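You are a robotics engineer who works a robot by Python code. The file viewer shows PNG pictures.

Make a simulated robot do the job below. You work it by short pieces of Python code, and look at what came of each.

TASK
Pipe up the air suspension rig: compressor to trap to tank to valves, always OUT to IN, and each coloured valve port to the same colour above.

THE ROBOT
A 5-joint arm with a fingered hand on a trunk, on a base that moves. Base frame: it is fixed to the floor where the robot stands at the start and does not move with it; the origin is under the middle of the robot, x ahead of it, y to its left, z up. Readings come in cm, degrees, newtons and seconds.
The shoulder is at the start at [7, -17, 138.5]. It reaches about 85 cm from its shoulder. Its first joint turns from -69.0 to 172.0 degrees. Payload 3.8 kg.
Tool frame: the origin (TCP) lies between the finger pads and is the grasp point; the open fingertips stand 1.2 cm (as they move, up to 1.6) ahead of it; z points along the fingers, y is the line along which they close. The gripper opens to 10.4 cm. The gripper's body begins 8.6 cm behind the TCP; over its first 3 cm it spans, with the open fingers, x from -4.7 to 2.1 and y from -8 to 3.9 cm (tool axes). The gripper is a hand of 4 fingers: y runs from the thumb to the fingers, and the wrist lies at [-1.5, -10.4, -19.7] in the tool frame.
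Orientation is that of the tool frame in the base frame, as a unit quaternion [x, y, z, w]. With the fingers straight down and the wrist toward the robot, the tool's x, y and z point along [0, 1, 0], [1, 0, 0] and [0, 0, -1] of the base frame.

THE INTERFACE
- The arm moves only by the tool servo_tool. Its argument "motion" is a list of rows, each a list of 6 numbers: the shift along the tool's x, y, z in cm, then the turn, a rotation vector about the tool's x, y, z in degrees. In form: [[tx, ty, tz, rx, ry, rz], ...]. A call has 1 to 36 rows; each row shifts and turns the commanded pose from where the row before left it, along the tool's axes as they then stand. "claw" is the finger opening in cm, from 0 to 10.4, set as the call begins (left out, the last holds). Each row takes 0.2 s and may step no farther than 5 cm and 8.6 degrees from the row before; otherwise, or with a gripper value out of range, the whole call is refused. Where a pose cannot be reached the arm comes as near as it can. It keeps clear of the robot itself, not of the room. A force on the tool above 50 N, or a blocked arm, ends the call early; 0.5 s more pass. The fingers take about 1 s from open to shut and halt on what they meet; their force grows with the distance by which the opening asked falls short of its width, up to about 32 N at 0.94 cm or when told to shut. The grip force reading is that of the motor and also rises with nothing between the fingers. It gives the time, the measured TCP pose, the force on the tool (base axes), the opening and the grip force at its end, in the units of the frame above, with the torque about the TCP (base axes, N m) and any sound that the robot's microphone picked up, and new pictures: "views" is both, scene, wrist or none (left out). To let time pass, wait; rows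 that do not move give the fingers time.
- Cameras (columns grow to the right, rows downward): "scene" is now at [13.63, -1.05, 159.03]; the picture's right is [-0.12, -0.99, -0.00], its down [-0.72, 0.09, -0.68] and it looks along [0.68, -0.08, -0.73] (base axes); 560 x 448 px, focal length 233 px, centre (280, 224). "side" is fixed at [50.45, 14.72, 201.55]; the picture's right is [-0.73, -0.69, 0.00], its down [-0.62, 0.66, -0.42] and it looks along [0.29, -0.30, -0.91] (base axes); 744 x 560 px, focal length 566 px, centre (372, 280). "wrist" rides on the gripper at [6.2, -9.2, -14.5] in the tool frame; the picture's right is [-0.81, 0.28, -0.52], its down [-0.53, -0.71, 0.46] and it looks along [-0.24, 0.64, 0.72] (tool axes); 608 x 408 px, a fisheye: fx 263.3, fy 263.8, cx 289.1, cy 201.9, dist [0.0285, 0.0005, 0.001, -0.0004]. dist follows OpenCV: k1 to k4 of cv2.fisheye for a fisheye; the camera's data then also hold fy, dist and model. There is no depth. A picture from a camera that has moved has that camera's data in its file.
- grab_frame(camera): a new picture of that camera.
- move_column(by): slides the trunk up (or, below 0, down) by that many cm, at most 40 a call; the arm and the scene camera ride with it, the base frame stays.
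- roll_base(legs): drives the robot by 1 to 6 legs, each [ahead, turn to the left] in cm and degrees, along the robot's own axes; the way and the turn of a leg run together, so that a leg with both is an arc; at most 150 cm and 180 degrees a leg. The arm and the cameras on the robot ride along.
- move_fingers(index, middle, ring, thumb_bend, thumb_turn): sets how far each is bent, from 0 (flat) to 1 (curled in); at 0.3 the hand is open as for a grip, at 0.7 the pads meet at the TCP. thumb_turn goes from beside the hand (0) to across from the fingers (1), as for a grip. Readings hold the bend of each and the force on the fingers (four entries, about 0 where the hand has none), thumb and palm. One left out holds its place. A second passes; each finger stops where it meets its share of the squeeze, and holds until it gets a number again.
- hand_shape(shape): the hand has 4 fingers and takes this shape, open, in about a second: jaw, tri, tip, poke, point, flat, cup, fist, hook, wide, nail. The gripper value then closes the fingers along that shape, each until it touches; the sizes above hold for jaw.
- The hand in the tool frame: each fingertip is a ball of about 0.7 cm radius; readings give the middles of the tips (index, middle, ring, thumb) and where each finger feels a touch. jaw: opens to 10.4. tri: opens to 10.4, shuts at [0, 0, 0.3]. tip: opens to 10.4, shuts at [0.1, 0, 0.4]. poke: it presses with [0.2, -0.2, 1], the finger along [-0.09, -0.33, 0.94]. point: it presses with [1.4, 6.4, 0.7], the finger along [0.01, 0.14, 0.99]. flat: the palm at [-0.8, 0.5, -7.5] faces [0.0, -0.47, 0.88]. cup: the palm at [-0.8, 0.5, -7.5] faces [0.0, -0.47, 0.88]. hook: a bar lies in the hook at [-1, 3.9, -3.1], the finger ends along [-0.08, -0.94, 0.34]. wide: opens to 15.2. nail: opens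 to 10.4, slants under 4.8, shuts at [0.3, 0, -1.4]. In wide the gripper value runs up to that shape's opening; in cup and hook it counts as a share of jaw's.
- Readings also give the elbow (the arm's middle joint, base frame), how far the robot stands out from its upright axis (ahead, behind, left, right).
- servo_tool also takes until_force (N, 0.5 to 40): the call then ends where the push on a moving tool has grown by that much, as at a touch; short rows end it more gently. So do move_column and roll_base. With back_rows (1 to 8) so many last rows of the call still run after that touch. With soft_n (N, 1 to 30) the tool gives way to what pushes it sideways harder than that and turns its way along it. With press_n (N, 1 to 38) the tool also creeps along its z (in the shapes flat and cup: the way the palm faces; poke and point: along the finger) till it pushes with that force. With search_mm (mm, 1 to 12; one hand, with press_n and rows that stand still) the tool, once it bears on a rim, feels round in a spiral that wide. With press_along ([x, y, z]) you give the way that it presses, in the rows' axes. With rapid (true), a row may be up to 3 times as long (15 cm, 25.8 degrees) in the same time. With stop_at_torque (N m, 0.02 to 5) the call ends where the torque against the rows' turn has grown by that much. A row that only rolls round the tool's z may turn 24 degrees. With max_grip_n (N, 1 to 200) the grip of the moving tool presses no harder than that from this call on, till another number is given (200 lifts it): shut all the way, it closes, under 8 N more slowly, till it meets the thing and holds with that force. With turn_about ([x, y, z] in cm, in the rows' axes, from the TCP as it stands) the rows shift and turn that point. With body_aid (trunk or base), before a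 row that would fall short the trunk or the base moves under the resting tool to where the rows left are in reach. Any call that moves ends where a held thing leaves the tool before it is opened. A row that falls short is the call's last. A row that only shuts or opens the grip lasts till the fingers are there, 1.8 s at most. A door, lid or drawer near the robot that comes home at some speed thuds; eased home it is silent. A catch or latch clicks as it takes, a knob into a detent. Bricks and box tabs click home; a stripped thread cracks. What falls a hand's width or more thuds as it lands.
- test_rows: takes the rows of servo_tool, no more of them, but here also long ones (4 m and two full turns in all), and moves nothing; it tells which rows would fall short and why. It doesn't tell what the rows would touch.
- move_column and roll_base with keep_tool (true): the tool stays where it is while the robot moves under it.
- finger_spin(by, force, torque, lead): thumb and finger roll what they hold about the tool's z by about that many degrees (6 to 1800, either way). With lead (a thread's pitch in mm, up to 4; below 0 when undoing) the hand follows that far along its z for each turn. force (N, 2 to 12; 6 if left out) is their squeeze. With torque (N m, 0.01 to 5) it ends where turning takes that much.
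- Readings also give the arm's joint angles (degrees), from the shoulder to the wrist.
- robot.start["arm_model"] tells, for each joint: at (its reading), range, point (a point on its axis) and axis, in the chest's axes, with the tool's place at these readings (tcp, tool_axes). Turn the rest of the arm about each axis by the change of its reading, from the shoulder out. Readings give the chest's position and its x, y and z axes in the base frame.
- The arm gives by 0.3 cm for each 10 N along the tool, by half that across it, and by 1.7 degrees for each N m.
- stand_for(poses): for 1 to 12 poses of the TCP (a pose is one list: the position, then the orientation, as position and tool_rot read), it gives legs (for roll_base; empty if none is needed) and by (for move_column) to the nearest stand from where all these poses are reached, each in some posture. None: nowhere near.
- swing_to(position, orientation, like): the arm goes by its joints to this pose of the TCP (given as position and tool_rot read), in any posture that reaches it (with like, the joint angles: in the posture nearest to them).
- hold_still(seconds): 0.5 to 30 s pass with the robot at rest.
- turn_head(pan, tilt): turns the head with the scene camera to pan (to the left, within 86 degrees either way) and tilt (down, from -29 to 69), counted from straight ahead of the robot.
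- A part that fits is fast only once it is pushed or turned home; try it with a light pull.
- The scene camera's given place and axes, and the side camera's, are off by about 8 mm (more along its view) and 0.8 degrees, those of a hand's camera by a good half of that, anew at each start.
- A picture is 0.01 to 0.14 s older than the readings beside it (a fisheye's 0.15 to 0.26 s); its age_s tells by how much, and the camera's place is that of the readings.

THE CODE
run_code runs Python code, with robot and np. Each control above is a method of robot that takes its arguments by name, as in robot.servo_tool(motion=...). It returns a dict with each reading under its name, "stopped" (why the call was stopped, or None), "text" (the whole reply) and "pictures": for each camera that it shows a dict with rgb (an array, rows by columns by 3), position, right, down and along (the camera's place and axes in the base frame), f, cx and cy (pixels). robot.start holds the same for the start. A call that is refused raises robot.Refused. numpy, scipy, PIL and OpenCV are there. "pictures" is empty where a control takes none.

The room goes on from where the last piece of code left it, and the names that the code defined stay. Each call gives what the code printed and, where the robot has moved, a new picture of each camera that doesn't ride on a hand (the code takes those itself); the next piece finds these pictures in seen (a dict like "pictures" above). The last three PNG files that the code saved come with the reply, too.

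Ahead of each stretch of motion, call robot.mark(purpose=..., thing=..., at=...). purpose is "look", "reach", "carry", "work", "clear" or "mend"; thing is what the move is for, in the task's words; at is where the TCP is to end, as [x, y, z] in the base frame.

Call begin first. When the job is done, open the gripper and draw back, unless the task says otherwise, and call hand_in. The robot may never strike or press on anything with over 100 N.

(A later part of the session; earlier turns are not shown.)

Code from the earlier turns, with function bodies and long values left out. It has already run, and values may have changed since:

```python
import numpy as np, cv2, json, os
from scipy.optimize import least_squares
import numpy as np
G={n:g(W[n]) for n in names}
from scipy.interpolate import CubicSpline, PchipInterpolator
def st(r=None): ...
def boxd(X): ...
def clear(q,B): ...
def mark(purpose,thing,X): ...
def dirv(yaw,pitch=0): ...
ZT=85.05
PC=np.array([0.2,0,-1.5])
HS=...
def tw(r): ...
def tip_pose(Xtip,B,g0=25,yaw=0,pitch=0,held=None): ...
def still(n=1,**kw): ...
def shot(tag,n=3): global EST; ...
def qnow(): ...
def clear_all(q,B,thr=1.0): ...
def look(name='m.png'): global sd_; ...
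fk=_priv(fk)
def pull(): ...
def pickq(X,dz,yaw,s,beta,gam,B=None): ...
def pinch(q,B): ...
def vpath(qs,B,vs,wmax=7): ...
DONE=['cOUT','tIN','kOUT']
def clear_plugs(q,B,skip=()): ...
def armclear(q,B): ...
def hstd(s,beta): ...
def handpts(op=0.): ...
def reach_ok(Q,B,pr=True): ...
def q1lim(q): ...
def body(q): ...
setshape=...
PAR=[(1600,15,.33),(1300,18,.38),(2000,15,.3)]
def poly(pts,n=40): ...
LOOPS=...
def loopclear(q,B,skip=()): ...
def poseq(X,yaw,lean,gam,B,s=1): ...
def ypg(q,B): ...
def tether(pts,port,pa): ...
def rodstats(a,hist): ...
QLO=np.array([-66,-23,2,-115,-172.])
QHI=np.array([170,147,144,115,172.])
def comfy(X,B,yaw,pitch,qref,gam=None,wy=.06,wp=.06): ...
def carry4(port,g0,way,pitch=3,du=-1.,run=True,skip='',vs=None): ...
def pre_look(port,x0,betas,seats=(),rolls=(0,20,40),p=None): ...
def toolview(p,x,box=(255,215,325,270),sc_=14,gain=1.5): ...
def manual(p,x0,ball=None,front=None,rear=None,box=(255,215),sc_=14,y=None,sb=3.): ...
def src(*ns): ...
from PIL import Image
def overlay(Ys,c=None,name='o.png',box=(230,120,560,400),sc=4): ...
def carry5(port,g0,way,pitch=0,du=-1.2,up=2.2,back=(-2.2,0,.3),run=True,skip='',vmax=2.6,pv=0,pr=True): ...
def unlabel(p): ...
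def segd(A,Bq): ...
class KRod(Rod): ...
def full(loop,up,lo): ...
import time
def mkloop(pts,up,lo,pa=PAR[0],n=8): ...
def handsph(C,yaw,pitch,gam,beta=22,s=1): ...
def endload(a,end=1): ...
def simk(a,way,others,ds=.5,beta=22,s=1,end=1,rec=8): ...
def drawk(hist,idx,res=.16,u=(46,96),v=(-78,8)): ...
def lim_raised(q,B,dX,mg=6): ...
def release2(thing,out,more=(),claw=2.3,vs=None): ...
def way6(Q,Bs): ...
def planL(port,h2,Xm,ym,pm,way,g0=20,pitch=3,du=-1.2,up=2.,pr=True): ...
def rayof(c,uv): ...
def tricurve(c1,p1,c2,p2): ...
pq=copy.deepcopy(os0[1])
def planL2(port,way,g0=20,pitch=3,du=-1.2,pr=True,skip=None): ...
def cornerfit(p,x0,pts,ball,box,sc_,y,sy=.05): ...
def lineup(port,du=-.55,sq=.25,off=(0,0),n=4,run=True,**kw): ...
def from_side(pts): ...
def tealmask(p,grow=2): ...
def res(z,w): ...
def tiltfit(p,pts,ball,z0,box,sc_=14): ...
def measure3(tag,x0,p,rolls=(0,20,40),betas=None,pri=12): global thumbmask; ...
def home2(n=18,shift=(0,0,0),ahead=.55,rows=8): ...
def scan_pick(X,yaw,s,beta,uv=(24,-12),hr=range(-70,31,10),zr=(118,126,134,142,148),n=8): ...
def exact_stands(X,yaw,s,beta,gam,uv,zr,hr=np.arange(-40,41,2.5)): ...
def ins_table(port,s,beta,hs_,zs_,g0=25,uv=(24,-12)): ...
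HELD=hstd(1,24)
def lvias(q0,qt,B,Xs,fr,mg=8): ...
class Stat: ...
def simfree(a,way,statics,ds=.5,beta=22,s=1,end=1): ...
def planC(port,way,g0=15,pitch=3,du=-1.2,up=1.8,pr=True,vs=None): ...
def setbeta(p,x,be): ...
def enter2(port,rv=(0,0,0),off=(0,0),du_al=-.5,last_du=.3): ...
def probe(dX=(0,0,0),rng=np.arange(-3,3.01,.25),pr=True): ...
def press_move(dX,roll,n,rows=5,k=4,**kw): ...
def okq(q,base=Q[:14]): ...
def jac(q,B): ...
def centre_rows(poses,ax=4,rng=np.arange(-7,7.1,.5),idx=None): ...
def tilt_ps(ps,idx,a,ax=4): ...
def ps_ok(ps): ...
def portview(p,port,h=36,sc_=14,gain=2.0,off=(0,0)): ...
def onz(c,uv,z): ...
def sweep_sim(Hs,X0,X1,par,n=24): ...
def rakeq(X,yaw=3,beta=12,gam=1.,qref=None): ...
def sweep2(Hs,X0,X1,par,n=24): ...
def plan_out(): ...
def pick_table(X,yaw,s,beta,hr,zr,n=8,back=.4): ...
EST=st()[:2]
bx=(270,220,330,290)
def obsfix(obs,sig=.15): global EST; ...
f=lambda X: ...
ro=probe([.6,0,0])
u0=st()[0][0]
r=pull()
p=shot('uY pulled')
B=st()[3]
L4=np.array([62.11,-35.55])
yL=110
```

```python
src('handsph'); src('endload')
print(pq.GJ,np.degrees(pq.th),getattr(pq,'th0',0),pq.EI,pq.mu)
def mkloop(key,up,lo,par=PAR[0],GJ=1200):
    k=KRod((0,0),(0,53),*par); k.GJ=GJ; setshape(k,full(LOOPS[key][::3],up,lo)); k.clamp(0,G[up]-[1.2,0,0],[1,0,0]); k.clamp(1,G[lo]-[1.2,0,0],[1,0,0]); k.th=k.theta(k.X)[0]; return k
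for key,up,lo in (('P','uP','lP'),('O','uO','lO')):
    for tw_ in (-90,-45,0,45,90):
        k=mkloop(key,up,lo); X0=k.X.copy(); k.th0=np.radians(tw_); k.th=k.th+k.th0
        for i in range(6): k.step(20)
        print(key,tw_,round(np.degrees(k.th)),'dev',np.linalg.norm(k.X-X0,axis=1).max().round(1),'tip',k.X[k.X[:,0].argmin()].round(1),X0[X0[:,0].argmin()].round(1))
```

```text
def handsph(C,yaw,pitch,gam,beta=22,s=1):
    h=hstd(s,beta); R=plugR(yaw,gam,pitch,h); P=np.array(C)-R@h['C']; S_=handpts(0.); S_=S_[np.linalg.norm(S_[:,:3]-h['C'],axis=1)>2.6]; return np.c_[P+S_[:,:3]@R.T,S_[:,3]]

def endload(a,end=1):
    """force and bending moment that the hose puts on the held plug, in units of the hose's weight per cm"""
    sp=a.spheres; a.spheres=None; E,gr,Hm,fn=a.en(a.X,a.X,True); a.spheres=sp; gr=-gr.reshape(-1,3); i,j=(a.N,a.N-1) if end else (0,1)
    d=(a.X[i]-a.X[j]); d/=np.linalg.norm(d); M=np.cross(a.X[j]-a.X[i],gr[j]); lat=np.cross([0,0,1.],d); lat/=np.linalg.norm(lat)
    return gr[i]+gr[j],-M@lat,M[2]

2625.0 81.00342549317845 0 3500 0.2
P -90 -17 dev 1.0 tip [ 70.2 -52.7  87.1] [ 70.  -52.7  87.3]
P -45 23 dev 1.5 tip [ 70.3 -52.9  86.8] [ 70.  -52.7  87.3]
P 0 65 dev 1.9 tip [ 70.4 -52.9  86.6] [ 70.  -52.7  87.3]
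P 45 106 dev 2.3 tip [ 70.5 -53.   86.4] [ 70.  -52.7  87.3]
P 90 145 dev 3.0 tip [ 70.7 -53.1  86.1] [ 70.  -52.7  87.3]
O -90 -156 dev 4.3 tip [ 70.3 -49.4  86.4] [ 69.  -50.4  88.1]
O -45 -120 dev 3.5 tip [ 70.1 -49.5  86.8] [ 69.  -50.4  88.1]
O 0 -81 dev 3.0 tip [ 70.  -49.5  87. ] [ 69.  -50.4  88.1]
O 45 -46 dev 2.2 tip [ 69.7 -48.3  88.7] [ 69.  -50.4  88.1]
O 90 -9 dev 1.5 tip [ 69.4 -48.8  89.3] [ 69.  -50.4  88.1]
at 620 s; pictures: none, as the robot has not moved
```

```python
kP=mkloop('P','uP','lP'); kP.th0=np.radians(-60); kP.th+=kP.th0; kO=mkloop('O','uO','lO'); kO.th0=np.radians(70); kO.th+=kO.th0
for i in range(4): kP.step(20); kO.step(20)
Yh=poly([(91.2,-71.46,100),(87,-71,99.8),(82,-70,97.8),(78,-68,94),(75,-64.5,90.5),(72,-60,88),(69.5,-55,86),(67.5,-50,85.4),(65,-44,85.4),(62.1,-35.55,85.6)],60)
aY=KRod((0,0),(0,53),*PAR[0]); aY.GJ=1200; print(setshape(aY,Yh)); aY.clamp(0,G['uY']-[1.2,0,0],[1,0,0]); aY.th0=0; aY.th=aY.theta(aY.X)[0]; aY.th0=-aY.th; aY.th=0
WL=[(62.1,-35.6,85.7,110,0,2),(62.3,-36.5,88,105,3,5),(62,-41,92,75,8,5),(64,-48,94.5,40,10,3),(68,-52.5,95.5,10,8,0),(74,-53,95.5,0,6,2),(80,-53.5,94,-3,5,4),(84.5,-56,91,-5,4,6),(87,-59,88.3,0,3,8),(89,-59.75,87.6,0,2,8),(91.1,-59.75,87.6,0,0,8)]
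WR=[(62.1,-35.6,85.7,110,0,2),(62.3,-36.5,88,105,3,5),(62,-42,92,75,8,5),(63,-52,94,40,10,8),(68,-62,93,10,8,12),(76,-65,91,5,6,16),(83,-63.5,89,10,4,18),(87,-60.3,87.8,3,3,19),(89,-59.75,87.6,0,2,19),(91.1,-59.75,87.6,0,0,19)]
res={}
for nm,W_ in (('L',WL),('R',WR)):
    t0=time.time(); a1,os_,hist=simk(aY,W_,[kP,kO],ds=.6,beta=27); res[nm]=(a1,os_,hist); print(nm,time.time()-t0)
    for h_ in hist[::10]+[hist[-1]]: print('  ',h_[0].round(0),'tw',round(np.degrees(h_[3])),'F',h_[4][0].round(0),'Mup',round(h_[4][1]),'Mz',round(h_[4][2]))
Image.fromarray(drawk([res[nm][2][int(len(res[nm][2])*f)-1] for nm in 'LR' for f in (.35,.55,.7,.8,.9,1)],range(12),v=(-80,-28),res=.13)).save('s.png')
```

```text
54.25231802857829
L 10.709889888763428
   [ 62. -36.  86. 109.   1.   3.] tw -3 F [  2.  -9. -28.] Mup 71 Mz -1
   [ 62. -39.  90.  91.   6.   5.] tw -13 F [  3.  -3. -36.] Mup 149 Mz 71
   [ 62. -43.  93.  66.   9.   5.] tw -32 F [  5.  -1. -37.] Mup 172 Mz 128
   [ 64. -47.  94.  44.  10.   3.] tw -52 F [  5.   1. -37.] Mup 200 Mz 147
   [ 66. -51.  95.  19.   9.   1.] tw -73 F [  6.   3. -36.] Mup 232 Mz 156
   [ 71. -53.  96.   4.   7.   1.] tw -75 F [ 13.   6. -33.] Mup 235 Mz 124
   [ 77. -53.  95.  -2.   5.   3.] tw -57 F [ 23.   8. -29.] Mup 209 Mz 72
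   [ 82. -54.  93.  -4.   5.   5.] tw -29 F [  1.  10. -34.] Mup 180 Mz 30
   [ 86. -58.  89.  -2.   4.   7.] tw 6 F [  4.  16. -31.] Mup 132 Mz -46
   [ 90. -60.  88.   0.   1.   8.] tw 22 F [ -1.  15. -19.] Mup 27 Mz -76
   [ 91. -60.  88.   0.  -0.   8.] tw 24 F [ -1.  15. -20.] Mup 40 Mz -75
R 9.499500036239624
   [ 62. -36.  86. 109.   1.   3.] tw -3 F [  1.  -8. -28.] Mup 70 Mz -3
   [ 62. -39.  90.  92.   6.   5.] tw -12 F [  2.  -1. -36.] Mup 147 Mz 63
   [ 62. -43.  92.  69.   8.   5.] tw -31 F [  4.  -0. -37.] Mup 176 Mz 113
   [ 62. -49.  94.  51.  10.   7.] tw -51 F [  4.   3. -37.] Mup 199 Mz 132
   [ 63. -54.  94.  34.  10.   9.] tw -67 F [  3.   6. -34.] Mup 203 Mz 132
   [ 66. -59.  93.  17.   9.  11.] tw -76 F [  1.  11. -30.] Mup 185 Mz 108
   [ 69. -63.  93.   8.   8.  13.] tw -70 F [ -1.  14. -29.] Mup 163 Mz 67
   [ 75. -65.  91.   5.   6.  16.] tw -43 F [ -4.  15. -31.] Mup 142 Mz 23
   [ 81. -64.  90.   9.   5.  17.] tw 0 F [ -7.  12. -35.] Mup 142 Mz -13
   [ 86. -61.  88.   6.   3.  19.] tw 24 F [ -5.  10. -31.] Mup 104 Mz -12
   [ 91. -60.  88.   0.   0.  19.] tw 36 F [ -3.  10. -31.] Mup 113 Mz -39
   [ 91. -60.  88.   0.   0.  19.] tw 36 F [  1.  12. -30.] Mup 111 Mz -46
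at 620 s; pictures: s.png
```

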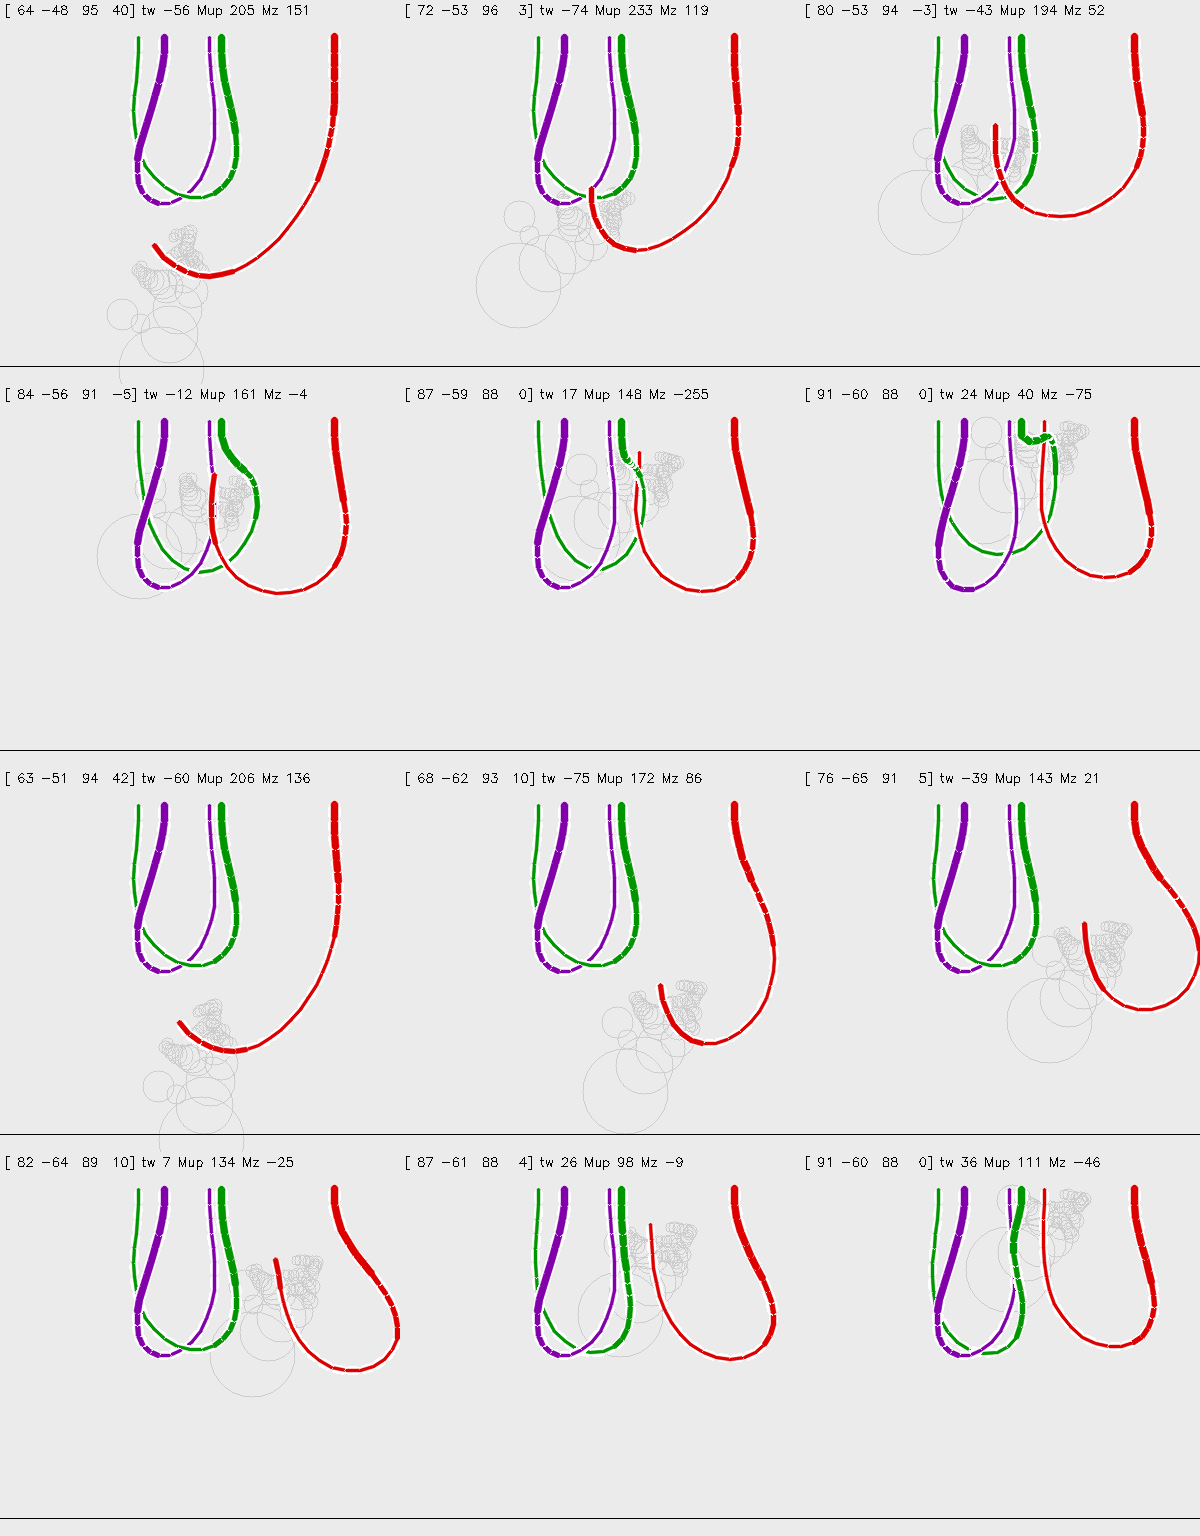

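```python
def rigid(q,B,skip=()):
    P,R=fk(q,B)[:2]; S=np.vstack([handpts(0.),[HS[17]+(HS[18]-HS[17])*t for t in (.5,)]]); X=P+S[:,:3]@R.T; out=[]
    for n_ in DONE:
        if n_ in skip or n_[0] not in 'lu': continue
        best=(99,)
        for u0,u1,rr in ((-2.0,0,.72),(-3.0,-2,.48)):
            Y=np.tile(G[n_],(len(X),1)); Y[:,0]=np.clip(X[:,0],G[n_][0]+u0,G[n_][0]+u1); d=np.linalg.norm(X-Y,axis=1)-S[:,3]-rr
            if d.min()<best[0]: best=(round(float(d.min()),2),n_,int(d.argmin()))
        if best[0]<1.5: out.append(best)
    return out
for be in (24,27,30,33):
    for h_,z_ in ((-10,123),(-6,127),(-2,127),(3,127)):
        B_=np.r_[B[:2],h_,z_]; o=tip_pose(G['lY']+[1,0,0],B_,15,held=hstd(1,be))
        if o: print(be,h_,z_,round(o['gam'],1),o['q'].round(0),rigid(o['q'],B_),clear_all(o['q'],B_,.8),'cam',(o['P']+o['R']@HS[17,:3]).round(1))
a1,os_,hist=res['R']; Xp=hist[-1][2][0]; print(Xp[:14].round(1)); e=np.diff(Xp,axis=0); e/=np.linalg.norm(e,axis=1)[:,None]; print(np.degrees(np.arccos((e[1:]*e[:-1]).sum(1))).round(0))
def side3(h_):
    w,X,Os,th,ld,sp=h_; ims=[]
    for (a,c_,ra,rc) in ((0,2,(66,96),(84,112)),(1,2,(-42,-74),(84,112))):
        I=np.full((560,640,3),235,np.uint8); f=lambda Y:(int(abs(Y[a]-ra[0])*20),int((rc[1]-Y[c_])*20))
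        for S_ in sp: cv2.circle(I,f(S_),int(S_[3]*20),(190,190,190),1)
        for Y,col in [(X,(200,170,0)),(Os[0],(130,0,170)),(Os[1],(240,130,0))]:
            for k in range(len(Y)-1): cv2.line(I,f(Y[k]),f(Y[k+1]),col,5)
        ims.append(I)
    return np.hstack(ims)
Image.fromarray(np.vstack([side3(hist[int(len(hist)*.88)]),side3(hist[-1])])).save('s.png')
```

```text
24 -10 123 22.3 [ 61.  16.  28. -65.  80.] [(1.1, 'lO', 9)] [(2, 9, 0.73), (17, 13, -0.41)] cam [ 90.6 -56.6 105.6]
24 -6 127 19.7 [ 56.  20.  28. -61.  82.] [(0.93, 'lO', 9)] [(2, 9, 0.73), (17, 13, -0.41)] cam [ 90.6 -55.8 105.4]
24 -2 127 15.9 [ 48.  24.  40. -65.  84.] [(0.68, 'lO', 9)] [(2, 9, 0.73), (17, 13, -0.41)] cam [ 90.6 -54.7 105.1]
24 3 127 11.3 [ 41.  29.  49. -68.  88.] [(0.37, 'lO', 9)] [(2, 9, 0.73), (17, 13, -0.41)] cam [ 90.6 -53.3 104.6]
27 -10 123 20.9 [ 56.  16.  36. -66.  82.] [(0.98, 'lO', 9)] [(2, 9, 0.76), (17, 13, 0.4)] cam [ 89.8 -56.2 105.5]
27 -6 127 18.4 [ 51.  20.  36. -61.  84.] [(0.82, 'lO', 9)] [(2, 9, 0.76), (17, 13, 0.4)] cam [ 89.8 -55.4 105.3]
27 -2 127 15.0 [ 45.  24.  45. -64.  87.] [(0.59, 'lO', 9)] [(2, 9, 0.76), (17, 13, 0.4)] cam [ 89.8 -54.4 105. ]
27 3 127 10.6 [ 38.  30.  52. -66.  91.] [(0.3, 'lO', 9)] [(2, 9, 0.76), (17, 13, 0.4)] cam [ 89.8 -53.  104.5]
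30 -10 123 19.9 [ 53.  16.  42. -66.  84.] [(0.89, 'lO', 9)] [(2, 9, 0.8)] cam [ 89.  -55.9 105.3]
30 -6 127 17.6 [ 48.  20.  41. -60.  87.] [(0.74, 'lO', 9)] [(2, 9, 0.8)] cam [ 89.  -55.1 105.2]
30 -2 127 14.3 [ 43.  24.  48. -63.  89.] [(0.52, 'lO', 9)] [(2, 9, 0.8)] cam [ 89.  -54.2 104.9]
30 3 127 10.1 [ 36.  30.  55. -64.  94.] [(0.24, 'lO', 9)] [(2, 9, 0.8)] cam [ 89.  -52.9 104.4]
33 -10 123 19.2 [ 50.  16.  46. -65.  86.] [(0.82, 'lO', 9)] [] cam [ 88.2 -55.6 105.2]
33 -6 127 17.0 [ 45.  20.  45. -59.  89.] [(0.67, 'lO', 9)] [] cam [ 88.2 -54.9 105. ]
33 -2 127 13.9 [ 40.  24.  51. -61.  92.] [(0.46, 'lO', 9)] [] cam [ 88.2 -54.  104.7]
33 3 127 9.9 [ 34.  30.  57. -62.  96.] [(0.2, 'lO', 9)] [] cam [ 88.2 -52.8 104.3]
[[ 91.2 -56.8 100. ]
 [ 89.3 -56.8 100. ]
 [ 87.5 -56.4  99.3]
 [ 86.  -56.   98.3]
 [ 84.5 -55.7  97.1]
 [ 82.9 -55.8  96. ]
 [ 81.4 -56.   95. ]
 [ 79.8 -56.3  94. ]
 [ 78.2 -56.6  93. ]
 [ 76.6 -56.9  92. ]
 [ 75.  -56.9  90.9]
 [ 73.4 -56.7  89.9]
 [ 71.9 -56.1  88.8]
 [ 70.8 -55.1  87.8]]
[24. 12.  5.  9.  6.  3.  1.  3.  6.  9. 12. 15. 18. 20. 21. 19. 16. 13. 11.  9.  7.  5.  3.  1.  2.  4.  6.]
at 620 s; pictures: s.png
```

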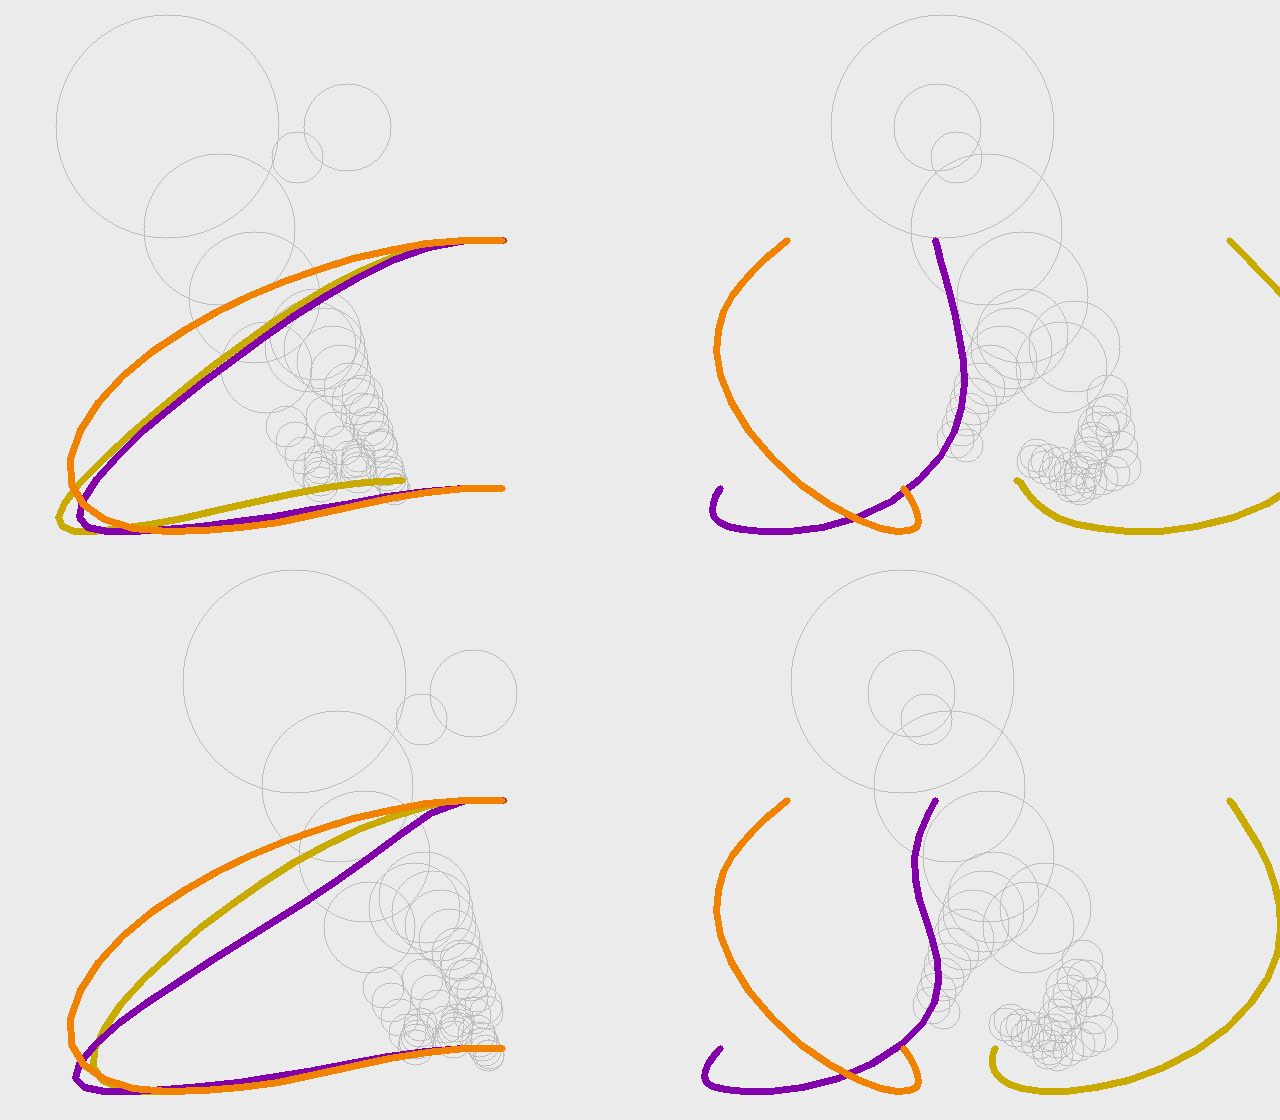

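```python
for z_ in (119.3,123,125,127):
    print(z_); pick_table(L4,yL,1,29,range(-16,21,2),(z_,),3)
```

```text
119.3
   100.0 16 119.3 [-0.2 -0.   0.1] [-53.  90. 122.  -7. 105.] 11.7 (6.2, 'G', 12)
   101.8 18 119.3 [ 3.4  0.4 -0.8] [-54.  90. 121.  -6. 103.] 11.3 (6.7, 'G', 12)
   102.1 14 119.3 [-3.5 -0.5  1.1] [-51.  90. 123.  -8. 107.] 12.1 (5.8, 'G', 12)
123
   100.2 14 123 [ 1.2  0.1 -0.3] [-54.  90. 117.  -0. 102.] 14.4 (5.0, 'G', 12)
   100.7 12 123 [-2.1 -0.3  0.5] [-53.  90. 118.  -1. 104.] 14.7 (4.8, 'G', 6)
   103.2 16 123 [ 4.6  0.6 -0.8] [-55.  90. 116.   1. 100.] 14.0 (5.1, 'G', 12)
125
   44.0 8 125 [-17.9  -1.9   1.8] [-50.  81. 121. -11. 105.] 15.3 (4.9, 'G', 6)
   100.0 12 125 [ 0.3  0.  -0.1] [-54.  90. 115.   3. 101.] 16.1 (4.4, 'G', 6)
   101.3 10 125 [-2.9 -0.3  0.6] [-53.  90. 115.   2. 103.] 16.4 (4.2, 'G', 6)
127
   1.6 12 127 [-3.1 -0.1 -1.3] [-55.  87. 114.   1. 100.] 17.0 (4.3, 'G', 6)
   63.1 10 127 [-21.2  -2.4   2.7] [-50.  74. 119. -11. 102.] 15.0 (5.1, 'G', 6)
   104.7 14 127 [ 5.8  0.7 -0.7] [-57.  90. 110.   9.  97.] 17.1 (4.2, 'G', 6)
at 620 s; pictures: none, as the robot has not moved
```

```python
def pickn(X,dz,yaw,s,beta,gam,B,q0=None,pr=False,mg=6):
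    Xp=np.array([X[0],X[1],ZT+.85+dz])
    def ang(R):
        yv=(np.degrees(np.arctan2(s*R[0,1],-s*R[1,1]))-yaw+180)%360-180; gm=np.degrees(np.arcsin(-R[2,1])); d=dirv(yaw+yv); be=np.degrees(np.arctan2(d@R[:,2],s*d@R[:,0])); return np.array([yv,gm-gam,be-beta])
    def res(z):
        P2,R2=fk(z,B)[:2]; m=np.minimum(z-QLO,QHI-z); return np.r_[(P2+R2@PC-Xp)*20,ang(R2)/[3,.7,2],np.maximum(0,mg-m)/1.5,max(0,4-body(z))]
    so=min((least_squares(res,np.array(x,float)) for x in ([q0] if q0 is not None else ([-55,70,100,5,90],[-50,105,110,0,110]))),key=lambda a:a.cost)
    x=ang(fk(so.x,B)[1])
    if pr: print('   pickn',np.round(X,1),dz,x.round(1),so.x.round(0))
    return so.x,2*so.cost,x
Xp=L4-dirv(yL)[:2]*.4
for z_ in (119.3,123,127,131):
    out=[]
    for h_ in range(-12,25,2):
        B_=np.r_[B[:2],h_,z_]; q,cst,x=pickn(Xp,0,yL,1,29,2,B_); out.append((round(cst,1),h_,z_,x.round(1),q.round(0),armclear(q,B_),fk(q,B_)[2].round(0)))
    for o in sorted(out,key=lambda a:a[0])[:4]: print(*o)
print(pickn(Xp,0,yL,1,29,2,np.r_[B[:2],26,135])[0], pickq(Xp,0,yL,1,29,2,np.r_[B[:2],26,135]))
```

```text
3.7 2 119.3 [-4.2  0.1 -2.3] [-48. 105. 123.  -3. 112.] 17.1 [ 42. -61. 123.]
6.7 4 119.3 [ 5.7 -0.1  3.5] [-49. 105. 115.  14. 109.] 16.2 [ 43. -61. 123.]
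28.6 6 119.3 [11.4 -0.2  7.4] [-51. 104. 110.  24. 107.] 15.4 [ 45. -60. 122.]
57.4 8 119.3 [15.8 -0.3 10.8] [-52. 103. 106.  32. 107.] 14.7 [ 46. -59. 122.]
3.5 8 123 [ 4.1 -0.   2.5] [-53.  97. 113.  11. 104.] 16.4 [ 43. -60. 123.]
11.2 6 123 [-7.7 -0.2 -2.8] [-51.  95. 122.  -7. 107.] 17.0 [ 41. -61. 123.]
21.1 10 123 [ 9.7 -0.1  6.4] [-54.  97. 108.  22. 103.] 15.8 [ 45. -60. 123.]
45.0 12 123 [13.9 -0.2  9.6] [-55.  97. 104.  29. 102.] 15.2 [ 46. -59. 123.]
1.5 12 127 [-3.  -0.1 -1.3] [-55.  87. 114.   1. 100.] 17.0 [ 42. -60. 123.]
4.6 14 127 [4.8 0.  2.8] [-56.  88. 108.  14.  99.] 16.6 [ 44. -59. 124.]
19.4 16 127 [9.6 0.  6. ] [-57.  88. 103.  22.  98.] 16.1 [ 46. -59. 124.]
38.7 18 127 [13.2 -0.1  8.7] [-58.  88.  99.  29.  98.] 15.6 [ 47. -58. 124.]
1.4 20 131 [2.8 0.1 1.3] [-58.  78. 103.  13.  93.] 17.0 [ 44. -58. 125.]
2.2 18 131 [-3.8 -0.2 -1.3] [-56.  76. 108.   3.  94.] 17.1 [ 41. -59. 124.]
9.8 22 131 [7.3 0.1 3.9] [-59.  78.  99.  21.  93.] 16.7 [ 45. -58. 125.]
22.5 24 131 [10.7  0.1  6.2] [-60.  78.  96.  27.  93.] 16.3 [ 47. -57. 125.]
   pickq [ 62.2 -35.9] 0 True [-0.4 -0.  -0.2] [-58.  67.  98.  12.  89.]
[-57.76  66.61  97.79  12.5   88.86] [-57.76  66.61  97.79  12.5   88.86]
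at 620 s; pictures: none, as the robot has not moved
```

```python
B=st()[3]; B2=B.copy(); B2[2]=2.9
for dz in (0,1.2,2.6): qt,_,_=pickn(Xp,dz,yL,1,29,2,B2,pr=True)
LOOPS['Y']=Yh[3:]
def plan_out2():
    q0=qnow(); P,R=EST
    qa=lim_raised(q0,B,R@[0,0,-1.6]+[-.25,0,0],5); qb=lim_raised(q0,B,np.array([-4,3.2,3.4]),5)
    vq=[]
    for f,zmin in ((.15,105),(.35,104),(.6,99),(.82,93)):
        q=qb+(qt-qb)*f; X=pinch(q,B); print(f,X.round(1)); vq.append(lim_raised(q,B,np.array([0,0,max(0,zmin-X[2])]),7))
    return vpath([q0,qa,qb]+vq+[qt],B,[.6,1.1,1.8,3,3.4,3.4,3,1.3],wmax=8)
Q=plan_out2()
for q in Q[::2]+[Q[-1]]: print(pinch(q,B).round(1),q.round(0),clear(q,B),loopclear(q,B)[:3],clear_plugs(q,B,skip=('uY',))[:2],round(body(q)))
print(len(Q))
```

```text
pickn [ 62.2 -35.9] 0 [ 1.5 -0.   0.9] [-49. 105. 119.   7. 110.]
   pickn [ 62.2 -35.9] 1.2 [ 6.4 -0.1  3.9] [-48. 107. 116.  15. 110.]
   pickn [ 62.2 -35.9] 2.6 [10.7 -0.1  6.6] [-47. 109. 113.  23. 111.]
0.15 [ 79.9 -75.8 101.8]
0.35 [ 75.3 -78.6 102.3]
0.6 [ 75.4 -69.8  99.7]
0.82 [ 70.2 -53.7  92.3]
[ 90.1 -71.1  99.7] [  50.   28.   61.  -66. -152.] (0.35, 7, 11) (1.0, 'Y', 31) (3.83, 'uP') 45
[ 88.9 -70.1 100.3] [  47.   29.   68.  -70. -151.] (1.51, 7, 11) (0.6, 'Y', 19) (3.38, 'uP') 45
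[ 87.7 -68.9 102.2] [  46.   29.   75.  -75. -150.] (2.75, 7, 11) (1.3, 'Y', 20) (3.34, 'uP') 45
[ 85.3 -69.3 103.4] [  42.   32.   81.  -78. -145.] (4.85, 7, 11) (0.9, 'Y', 2) (5.0, 'uP') 47
[ 82.6 -72.6 104.2] [  38.   36.   84.  -74. -130.] (6.57, 7, 11) (-0.1, 'Y', 1) (8.17, 'uP') 51
[ 79.9 -75.8 105. ] [  34.   42.   85.  -68. -112.] (8.46, 19, 0) (3.2, 'Y', 28) (11.69, 'uP') 56
[ 77.6 -77.8 104.9] [ 27.  48.  88. -61. -95.] (10.01, 19, 0) (5.0, 'Y', 3) (14.23, 'uP') 59
[ 76.1 -78.7 104.5] [ 20.  53.  90. -53. -77.] (12.32, 1, 11) (6.1, 'Y', 29) (15.92, 'uP') 62
[ 75.3 -78.6 104. ] [ 13.  58.  92. -45. -59.] (12.62, 1, 11) (6.1, 'Y', 29) (16.89, 'uP') 67
[ 75.1 -77.5 103.4] [  7.  63.  94. -38. -41.] (12.66, 1, 11) (5.3, 'Y', 1) (16.85, 'uP') 73
[ 75.2 -75.3 102.4] [  0.  69.  96. -30. -23.] (11.55, 17, 0) (4.1, 'Y', 1) (15.49, 'uP') 79
[ 75.4 -72.2 100.8] [ -7.  74.  98. -23.  -5.] (10.75, 17, 0) (3.7, 'Y', 24) (12.73, 'uP') 84
[ 75.3 -68.3  99. ] [-13.  79. 100. -15.  13.] (10.51, 17, 0) (3.9, 'Y', 19) (10.19, 'uP') 89
[ 74.6 -63.8  97.2] [-19.  85. 102.  -7.  30.] (10.64, 9, 0) (1.9, 'P', 1) (9.08, 'uP') 91
[ 73.2 -59.3  95.4] [-24.  90. 103.   1.  46.] (8.68, 9, 0) (0.4, 'P', 20) (10.22, 'uP') 91
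[ 71.1 -55.   93.6] [-29.  95. 104.   8.  61.] (6.84, 9, 0) (1.9, 'P', 31) (12.12, 'uP') 95
[ 68.3 -51.   91.8] [-34.  99. 106.  13.  75.] (5.19, 9, 0) (0.7, 'O', 2) (14.67, 'uO') 99
[ 65.5 -47.6  90.5] [-38. 102. 108.  17.  87.] (4.15, 9, 0) (1.2, 'O', 4) (16.9, 'lR') 102
[ 62.9 -44.9  89.6] [-42. 105. 110.  20.  96.] (3.57, 9, 0) (1.9, 'O', 7) (18.75, 'lP') 104
[ 60.6 -42.7  88.9] [-45. 107. 112.  22. 104.] (3.28, 9, 0) (2.9, 'Y', 22) (20.29, 'lG') 105
[ 58.7 -40.9  88.5] [-47. 109. 113.  23. 111.] (2.41, 7, 0) (2.3, 'Y', 2) (21.88, 'lG') 106
[ 58.7 -40.9  88.5] [-47. 109. 113.  23. 111.] (2.41, 7, 0) (2.3, 'Y', 2) (21.88, 'lG') 106
41
at 620 s; pictures: none, as the robot has not moved
```

```python
qt,_,_=pickn(Xp,2.8,yL,1,27,2,B2,pr=True)
def plan_out2():
    q0=qnow(); P,R=EST
    qa=lim_raised(q0,B,R@[0,0,-1.6]+[-.25,0,0],5); qb=lim_raised(q0,B,np.array([-4,3.2,3.8]),5)
    vq=[]
    for f,X in ((.15,(81.5,-66.5,106.5)),(.36,(75,-63,106)),(.58,(69,-56.5,102)),(.8,(63.3,-48,95.5))):
        q=qb+(qt-qb)*f
        vq.append(least_squares(lambda z:np.r_[(pinch(z,B)-X)*2,(z-q)*[.1,.1,.05,.05,.2],np.maximum(0,8-np.minimum(z-QLO,QHI-z))],q).x)
    return vpath([q0,qa,qb]+vq+[qt],B,[.6,1.1,1.8,3,3.4,3.4,3,1.3],wmax=8)
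Q=plan_out2()
for q in Q[::2]+[Q[-1]]: print(pinch(q,B).round(1),q.round(0),clear(q,B),loopclear(q,B)[:3],clear_plugs(q,B,skip=('uY',))[:2],round(body(q)))
print(len(Q),reach_ok(Q[:36],B))
```

```text
pickn [ 62.2 -35.9] 2.8 [12.6 -0.2  7.9] [-47. 110. 113.  24. 110.]
[ 90.1 -71.1  99.7] [  50.   28.   61.  -66. -152.] (0.36, 7, 11) (1.0, 'Y', 31) (3.82, 'uP') 45
[ 88.9 -70.1 100.3] [  47.   29.   67.  -70. -151.] (1.49, 7, 11) (0.6, 'Y', 19) (3.4, 'uP') 45
[ 87.5 -69.  102.1] [  46.   29.   74.  -76. -150.] (2.93, 7, 11) (1.2, 'Y', 20) (3.45, 'uP') 45
[ 86.2 -67.9 104.8] [  43.   30.   83.  -79. -148.] (4.13, 7, 11) (2.7, 'Y', 2) (4.41, 'uP') 46
[ 84.2 -67.3 106.4] [  37.   33.   92.  -75. -133.] (5.74, 7, 11) (4.2, 'Y', 25) (5.1, 'uP') 48
[ 82.2 -66.8 106.5] [  30.   36.   99.  -69. -116.] (5.77, 19, 0) (4.7, 'P', 3) (5.78, 'uP') 49
[ 79.7 -66.  106.6] [ 23.  42. 106. -64. -98.] (7.33, 19, 0) (4.8, 'P', 0) (7.37, 'uP') 51
[ 77.6 -65.2 106.7] [ 15.  48. 112. -59. -80.] (10.82, 19, 0) (5.0, 'P', 29) (7.84, 'uP') 56
[ 75.7 -63.7 106.3] [  7.  55. 117. -55. -62.] (12.92, 1, 11) (4.7, 'P', 1) (8.25, 'uP') 65
[ 73.8 -61.7 105.4] [  1.  62. 123. -55. -45.] (14.74, 1, 11) (5.0, 'P', 1) (9.31, 'uP') 72
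[ 71.8 -59.3 104.4] [ -5.  68. 129. -57. -27.] (14.66, 17, 0) (6.4, 'P', 25) (11.14, 'uP') 78
[ 70.  -57.1 103.1] [-11.  75. 133. -60.  -9.] (14.26, 17, 0) (7.4, 'P', 2) (13.01, 'uO') 85
[ 69.3 -56.1 100.7] [-16.  81. 133. -57.   9.] (13.21, 17, 0) (6.2, 'O', 1) (13.15, 'uO') 89
[ 71.3 -54.3  98.4] [-20.  84. 128. -39.  20.] (11.97, 17, 0) (3.6, 'O', 1) (11.59, 'uO') 89
[ 72.3 -52.5  97. ] [-22.  86. 122. -22.  26.] (10.62, 9, 0) (2.0, 'O', 25) (11.37, 'uO') 88
[ 72.1 -50.8  96. ] [-24.  87. 116.  -4.  32.] (9.37, 9, 0) (1.1, 'O', 2) (11.85, 'uO') 88
[ 70.7 -49.4  95.6] [-25.  89. 110.  14.  37.] (8.61, 9, 0) (1.7, 'O', 20) (13.06, 'uO') 89
[ 68.1 -48.4  95.6] [-27.  91. 104.  32.  44.] (8.29, 9, 0) (3.5, 'O', 19) (15.28, 'uO') 91
[ 64.5 -48.1  95.7] [-30.  93.  99.  48.  53.] (8.22, 9, 0) (6.3, 'O', 31) (18.16, 'uO') 93
[ 62.4 -47.5  94.7] [-34.  97.  98.  50.  66.] (7.37, 9, 0) (6.3, 'O', 7) (19.46, 'uO') 97
[ 60.9 -46.   93.4] [-38. 101. 100.  47.  80.] (6.53, 9, 0) (5.5, 'O', 7) (20.33, 'uO') 100
[ 59.9 -44.2  92. ] [-42. 105. 104.  42.  91.] (5.61, 9, 0) (5.3, 'O', 7) (21.04, 'uO') 103
[ 59.2 -42.4  90.4] [-45. 108. 108.  34. 101.] (4.53, 9, 0) (4.4, 'Y', 7) (21.84, 'lP') 106
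[ 58.7 -40.9  88.7] [-47. 110. 113.  24. 110.] (2.65, 7, 0) (2.5, 'Y', 2) (21.96, 'lG') 107
[ 58.7 -40.9  88.7] [-47. 110. 113.  24. 110.] (2.65, 7, 0) (2.5, 'Y', 2) (21.96, 'lG') 107
   TEST would fall short: row 23 (row 23: the arm can't take that pose from this posture; short by 0.9 cm and 3.0 degrees; another posture of the arm reaches the last pose; with body_aid the robot looks for a place from which the rows are in reach)
fingertips at the last pose, as now bent (base frame): [[74.4, -33.1, 96.0], [73.2, -36.4, 99.4], [74.3, -37.4, 100.3], [74.2, -35.1, 95.1]]
47 False
at 620 s; pictures: scene, side
```

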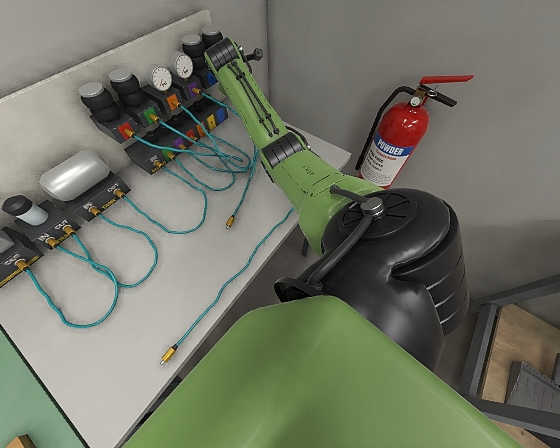

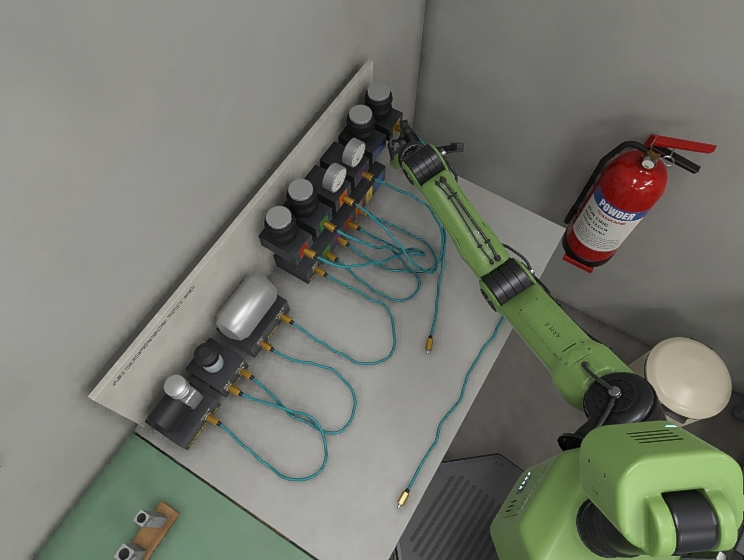

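```python
HP_=handpts(.45)
def clr_vec(q,B,skip=()):
    P,R,E,Wp,S=fk(q,B); X=np.vstack([P+HP_[:,:3]@R.T,[E+(Wp-E)*t for t in (.25,.5,.75)]]); rr=np.r_[HP_[:,3],5.5,5,4.5]
    Y=np.vstack([v[::2] for k,v in LOOPS.items() if k not in skip]); dl=(np.linalg.norm(X[:,None]-Y[None],axis=-1)-rr[:,None]-.3).min()
    return dl,clear(q,B)[0] if False else float((boxd(np.vstack([X[:19],X[-3:],[E]]))-np.r_[rr[:19],rr[-3:],7][:,None]).min()),P+R@PC
def optpath(qa,qb,B,n=6,ml=3.5,mc=3,wx=.5,init=None,skip=(),mg=8):
    t=np.linspace(0,1,n+2); tt=np.linspace(0,1,3*n+4)[1:-1]; la,ca,_=clr_vec(qa,B,skip); lb,cb,_=clr_vec(qb,B,skip)
    wl=np.minimum(ml,np.minimum(la+tt*25,lb+(1-tt)*25)); wc=np.minimum(mc,np.minimum(ca+tt*25,cb+(1-tt)*25))
    def res(z):
        K=np.vstack([qa,z.reshape(n,5),qb]); Qs=CubicSpline(t,K,bc_type='natural')(tt); v=[clr_vec(q,B,skip) for q in Qs]; X=np.vstack([pinch(qa,B)]+[a[2] for a in v]+[pinch(qb,B)])
        return np.r_[(np.diff(K,axis=0)*[.1,.1,.1,.1,.05]).ravel(),(np.diff(K,2,axis=0)*[.15,.15,.15,.15,.1]).ravel(),np.diff(X,axis=0).ravel()*wx,np.diff(X,2,axis=0).ravel()*wx*2,np.maximum(0,wl-[a[0] for a in v])*3,np.maximum(0,wc-[a[1] for a in v])*3,np.maximum(0,mg-np.minimum(Qs-QLO,QHI-Qs)).ravel(),np.maximum(0,[4-body(q) for q in Qs])]
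    z0=np.array([qa+(qb-qa)*f for f in t[1:-1]]) if init is None else np.array(init)
    so=least_squares(res,z0.ravel(),max_nfev=25,diff_step=None,x_scale=10.); return list(so.x.reshape(n,5))
q0=qnow(); P,R=EST; qb=lim_raised(q0,B,np.array([-4,3.2,3.8]),5); t0=time.time()
init=[]
for f in np.linspace(0,1,8)[1:-1]:
    q=qb+(qt-qb)*f; init.append(lim_raised(q,B,np.array([0,0,max(0,np.interp(f,[0,.5,.75,1],[106,105,99,90])-pinch(q,B)[2])]),7))
vq=optpath(qb,qt,B,6,init=init,wx=.9); print(time.time()-t0)
def plan_out2():
    q0=qnow(); P,R=EST; qa=lim_raised(q0,B,R@[0,0,-1.6]+[-.25,0,0],5)
    return vpath([q0,qa,qb]+vq+[qt],B,[.6,1.1,1.8,3,3.4,3.4,3.4,3.4,2.8,1.3],wmax=8.2)
Q=plan_out2()
for q in Q[::2]+[Q[-1]]: print(pinch(q,B).round(1),q.round(0),clear(q,B),loopclear(q,B)[:3],clear_plugs(q,B,skip=('uY',))[:2],round(body(q)))
print(len(Q),reach_ok(Q[:36],B))
```

```text
14.397799491882324
[ 90.1 -71.1  99.7] [  50.   28.   61.  -66. -152.] (0.35, 7, 11) (1.0, 'Y', 31) (3.82, 'uP') 45
[ 89.  -70.1 100.3] [  47.   29.   67.  -69. -151.] (1.47, 7, 11) (0.6, 'Y', 19) (3.41, 'uP') 45
[ 87.6 -69.  102.1] [  46.   29.   74.  -76. -150.] (2.84, 7, 11) (1.1, 'Y', 20) (3.45, 'uP') 45
[ 86.2 -67.9 104.7] [  43.   30.   83.  -79. -147.] (4.04, 7, 11) (2.7, 'Y', 2) (4.29, 'uP') 46
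[ 85.5 -67.2 105.8] [  39.   32.   89.  -74. -133.] (4.4, 7, 11) (4.0, 'Y', 2) (4.31, 'uP') 46
[ 84.9 -66.6 106. ] [  35.   33.   93.  -67. -117.] (4.94, 7, 11) (3.7, 'P', 13) (4.44, 'uP') 47
[ 84.  -65.5 106.1] [ 30.  35.  98. -60. -99.] (5.04, 1, 11) (3.3, 'P', 0) (4.35, 'uP') 47
[ 82.8 -64.3 106.3] [ 23.  39. 103. -52. -82.] (5.8, 1, 11) (3.2, 'P', 0) (4.12, 'uP') 48
[ 81.7 -62.7 106.2] [ 17.  43. 107. -43. -64.] (7.02, 1, 13) (3.6, 'P', 29) (4.11, 'uP') 51
[ 80.6 -60.8 105.5] [ 10.  48. 110. -34. -46.] (8.48, 1, 13) (4.3, 'P', 1) (4.77, 'uP') 57
[ 79.4 -58.5 104.6] [  4.  54. 112. -26. -29.] (10.28, 1, 13) (4.9, 'P', 21) (6.0, 'uP') 64
[ 78.2 -56.2 103.5] [ -3.  61. 113. -18. -11.] (10.48, 17, 0) (4.6, 'P', 31) (7.3, 'uP') 71
[ 76.7 -53.5 102.3] [ -8.  70. 114.  -9.   7.] (10.84, 17, 0) (4.8, 'P', 9) (8.09, 'uO') 80
[ 74.9 -51.  100.8] [-14.  78. 114.  -2.  24.] (11.74, 17, 0) (4.0, 'O', 20) (9.46, 'uO') 88
[ 72.8 -48.5  99.3] [-19.  86. 114.   6.  41.] (11.97, 9, 0) (3.4, 'O', 19) (11.69, 'uO') 91
[ 70.3 -46.4  97.2] [-25.  92. 114.  11.  57.] (9.98, 9, 0) (3.3, 'O', 31) (13.02, 'uO') 92
[ 67.5 -44.7  95.1] [-30.  97. 114.  16.  71.] (8.05, 9, 0) (3.9, 'O', 7) (15.11, 'uO') 98
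[ 64.6 -43.2  92.9] [-36. 102. 113.  19.  85.] (6.28, 9, 0) (3.6, 'O', 7) (17.67, 'uG') 102
[ 61.9 -42.1  90.9] [-41. 106. 113.  22.  97.] (4.87, 9, 0) (4.3, 'G', 7) (19.85, 'lP') 105
[ 59.7 -41.2  89.4] [-45. 109. 113.  23. 106.] (3.7, 7, 0) (3.2, 'Y', 2) (21.3, 'lG') 107
[ 58.7 -40.9  88.7] [-47. 110. 113.  24. 110.] (2.65, 7, 0) (2.5, 'Y', 2) (21.96, 'lG') 107
   TEST would fall short: row 23 (row 23: the arm can't take that pose from this posture; short by 0.9 cm and 3.0 degrees; no clear posture reaches the last pose from here; it does with the tool turned by [-11.0, 9.0, 5.0] degrees about the base axes; with body_aid the robot looks for a place from which the rows are in reach)
fingertips at the last pose, as now bent (base frame): [[70.7, -28.4, 92.0], [71.0, -31.8, 95.5], [72.0, -33.2, 95.6], [69.3, -30.1, 91.5]]
40 False
at 620 s; pictures: scene, side
```

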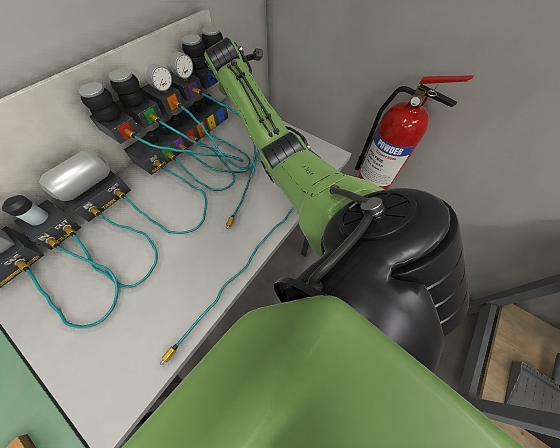

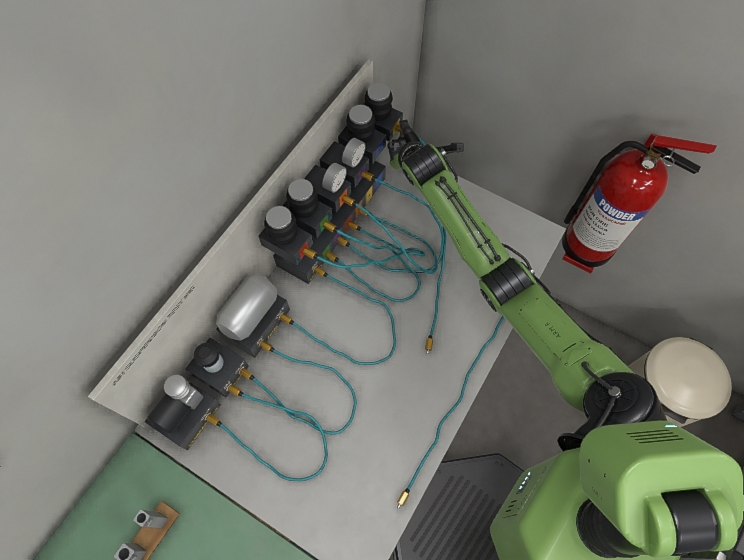

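```python
mark('clear','hose plug at the upper yellow port',np.array([86,-68,104]))
r=still(1,claw=2.3); B=st()[3]; EST=st()[:2]; tw(r)
Q=plan_out2(); print(len(Q),reach_ok(Q[:36],B))
ps=[fk(x,B)[:2] for x in Q]
```

```text
t=622.0 stop=None P=[ 91.72 -72.43  99.87] q=[  51.5   28.2   58.3  -64.2 -152.9] B=[ 23.97 -12.02  -4.99 119.31] F=[ 0.2 -0.2 -0.6] w=2.33 gf=0.0 {'mean force': [0.9, 0.24, -0.14], "joints allow a turn about the tool's z of": [0.0, 0.0]}
   touch w [] balls [array([ 90.64, -71.6 ,  97.97]), array([ 90.47, -71.56, 101.92])] ff [0.0, 0.0, 0.1, 0.0, 0.1, 0.0]
   TEST would fall short: row 22, 31 (row 22: the arm can't take that pose from this posture; short by 0.9 cm and 3.0 degrees; no clear posture reaches the last pose from here; with body_aid the robot looks for a place from which the rows are in reach)
fingertips at the last pose, as now bent (base frame): [[71.0, -28.0, 92.2], [70.4, -31.6, 94.4], [71.4, -33.1, 94.6], [68.4, -30.8, 91.4]]
40 False
at 622 s; pictures: scene, side
```

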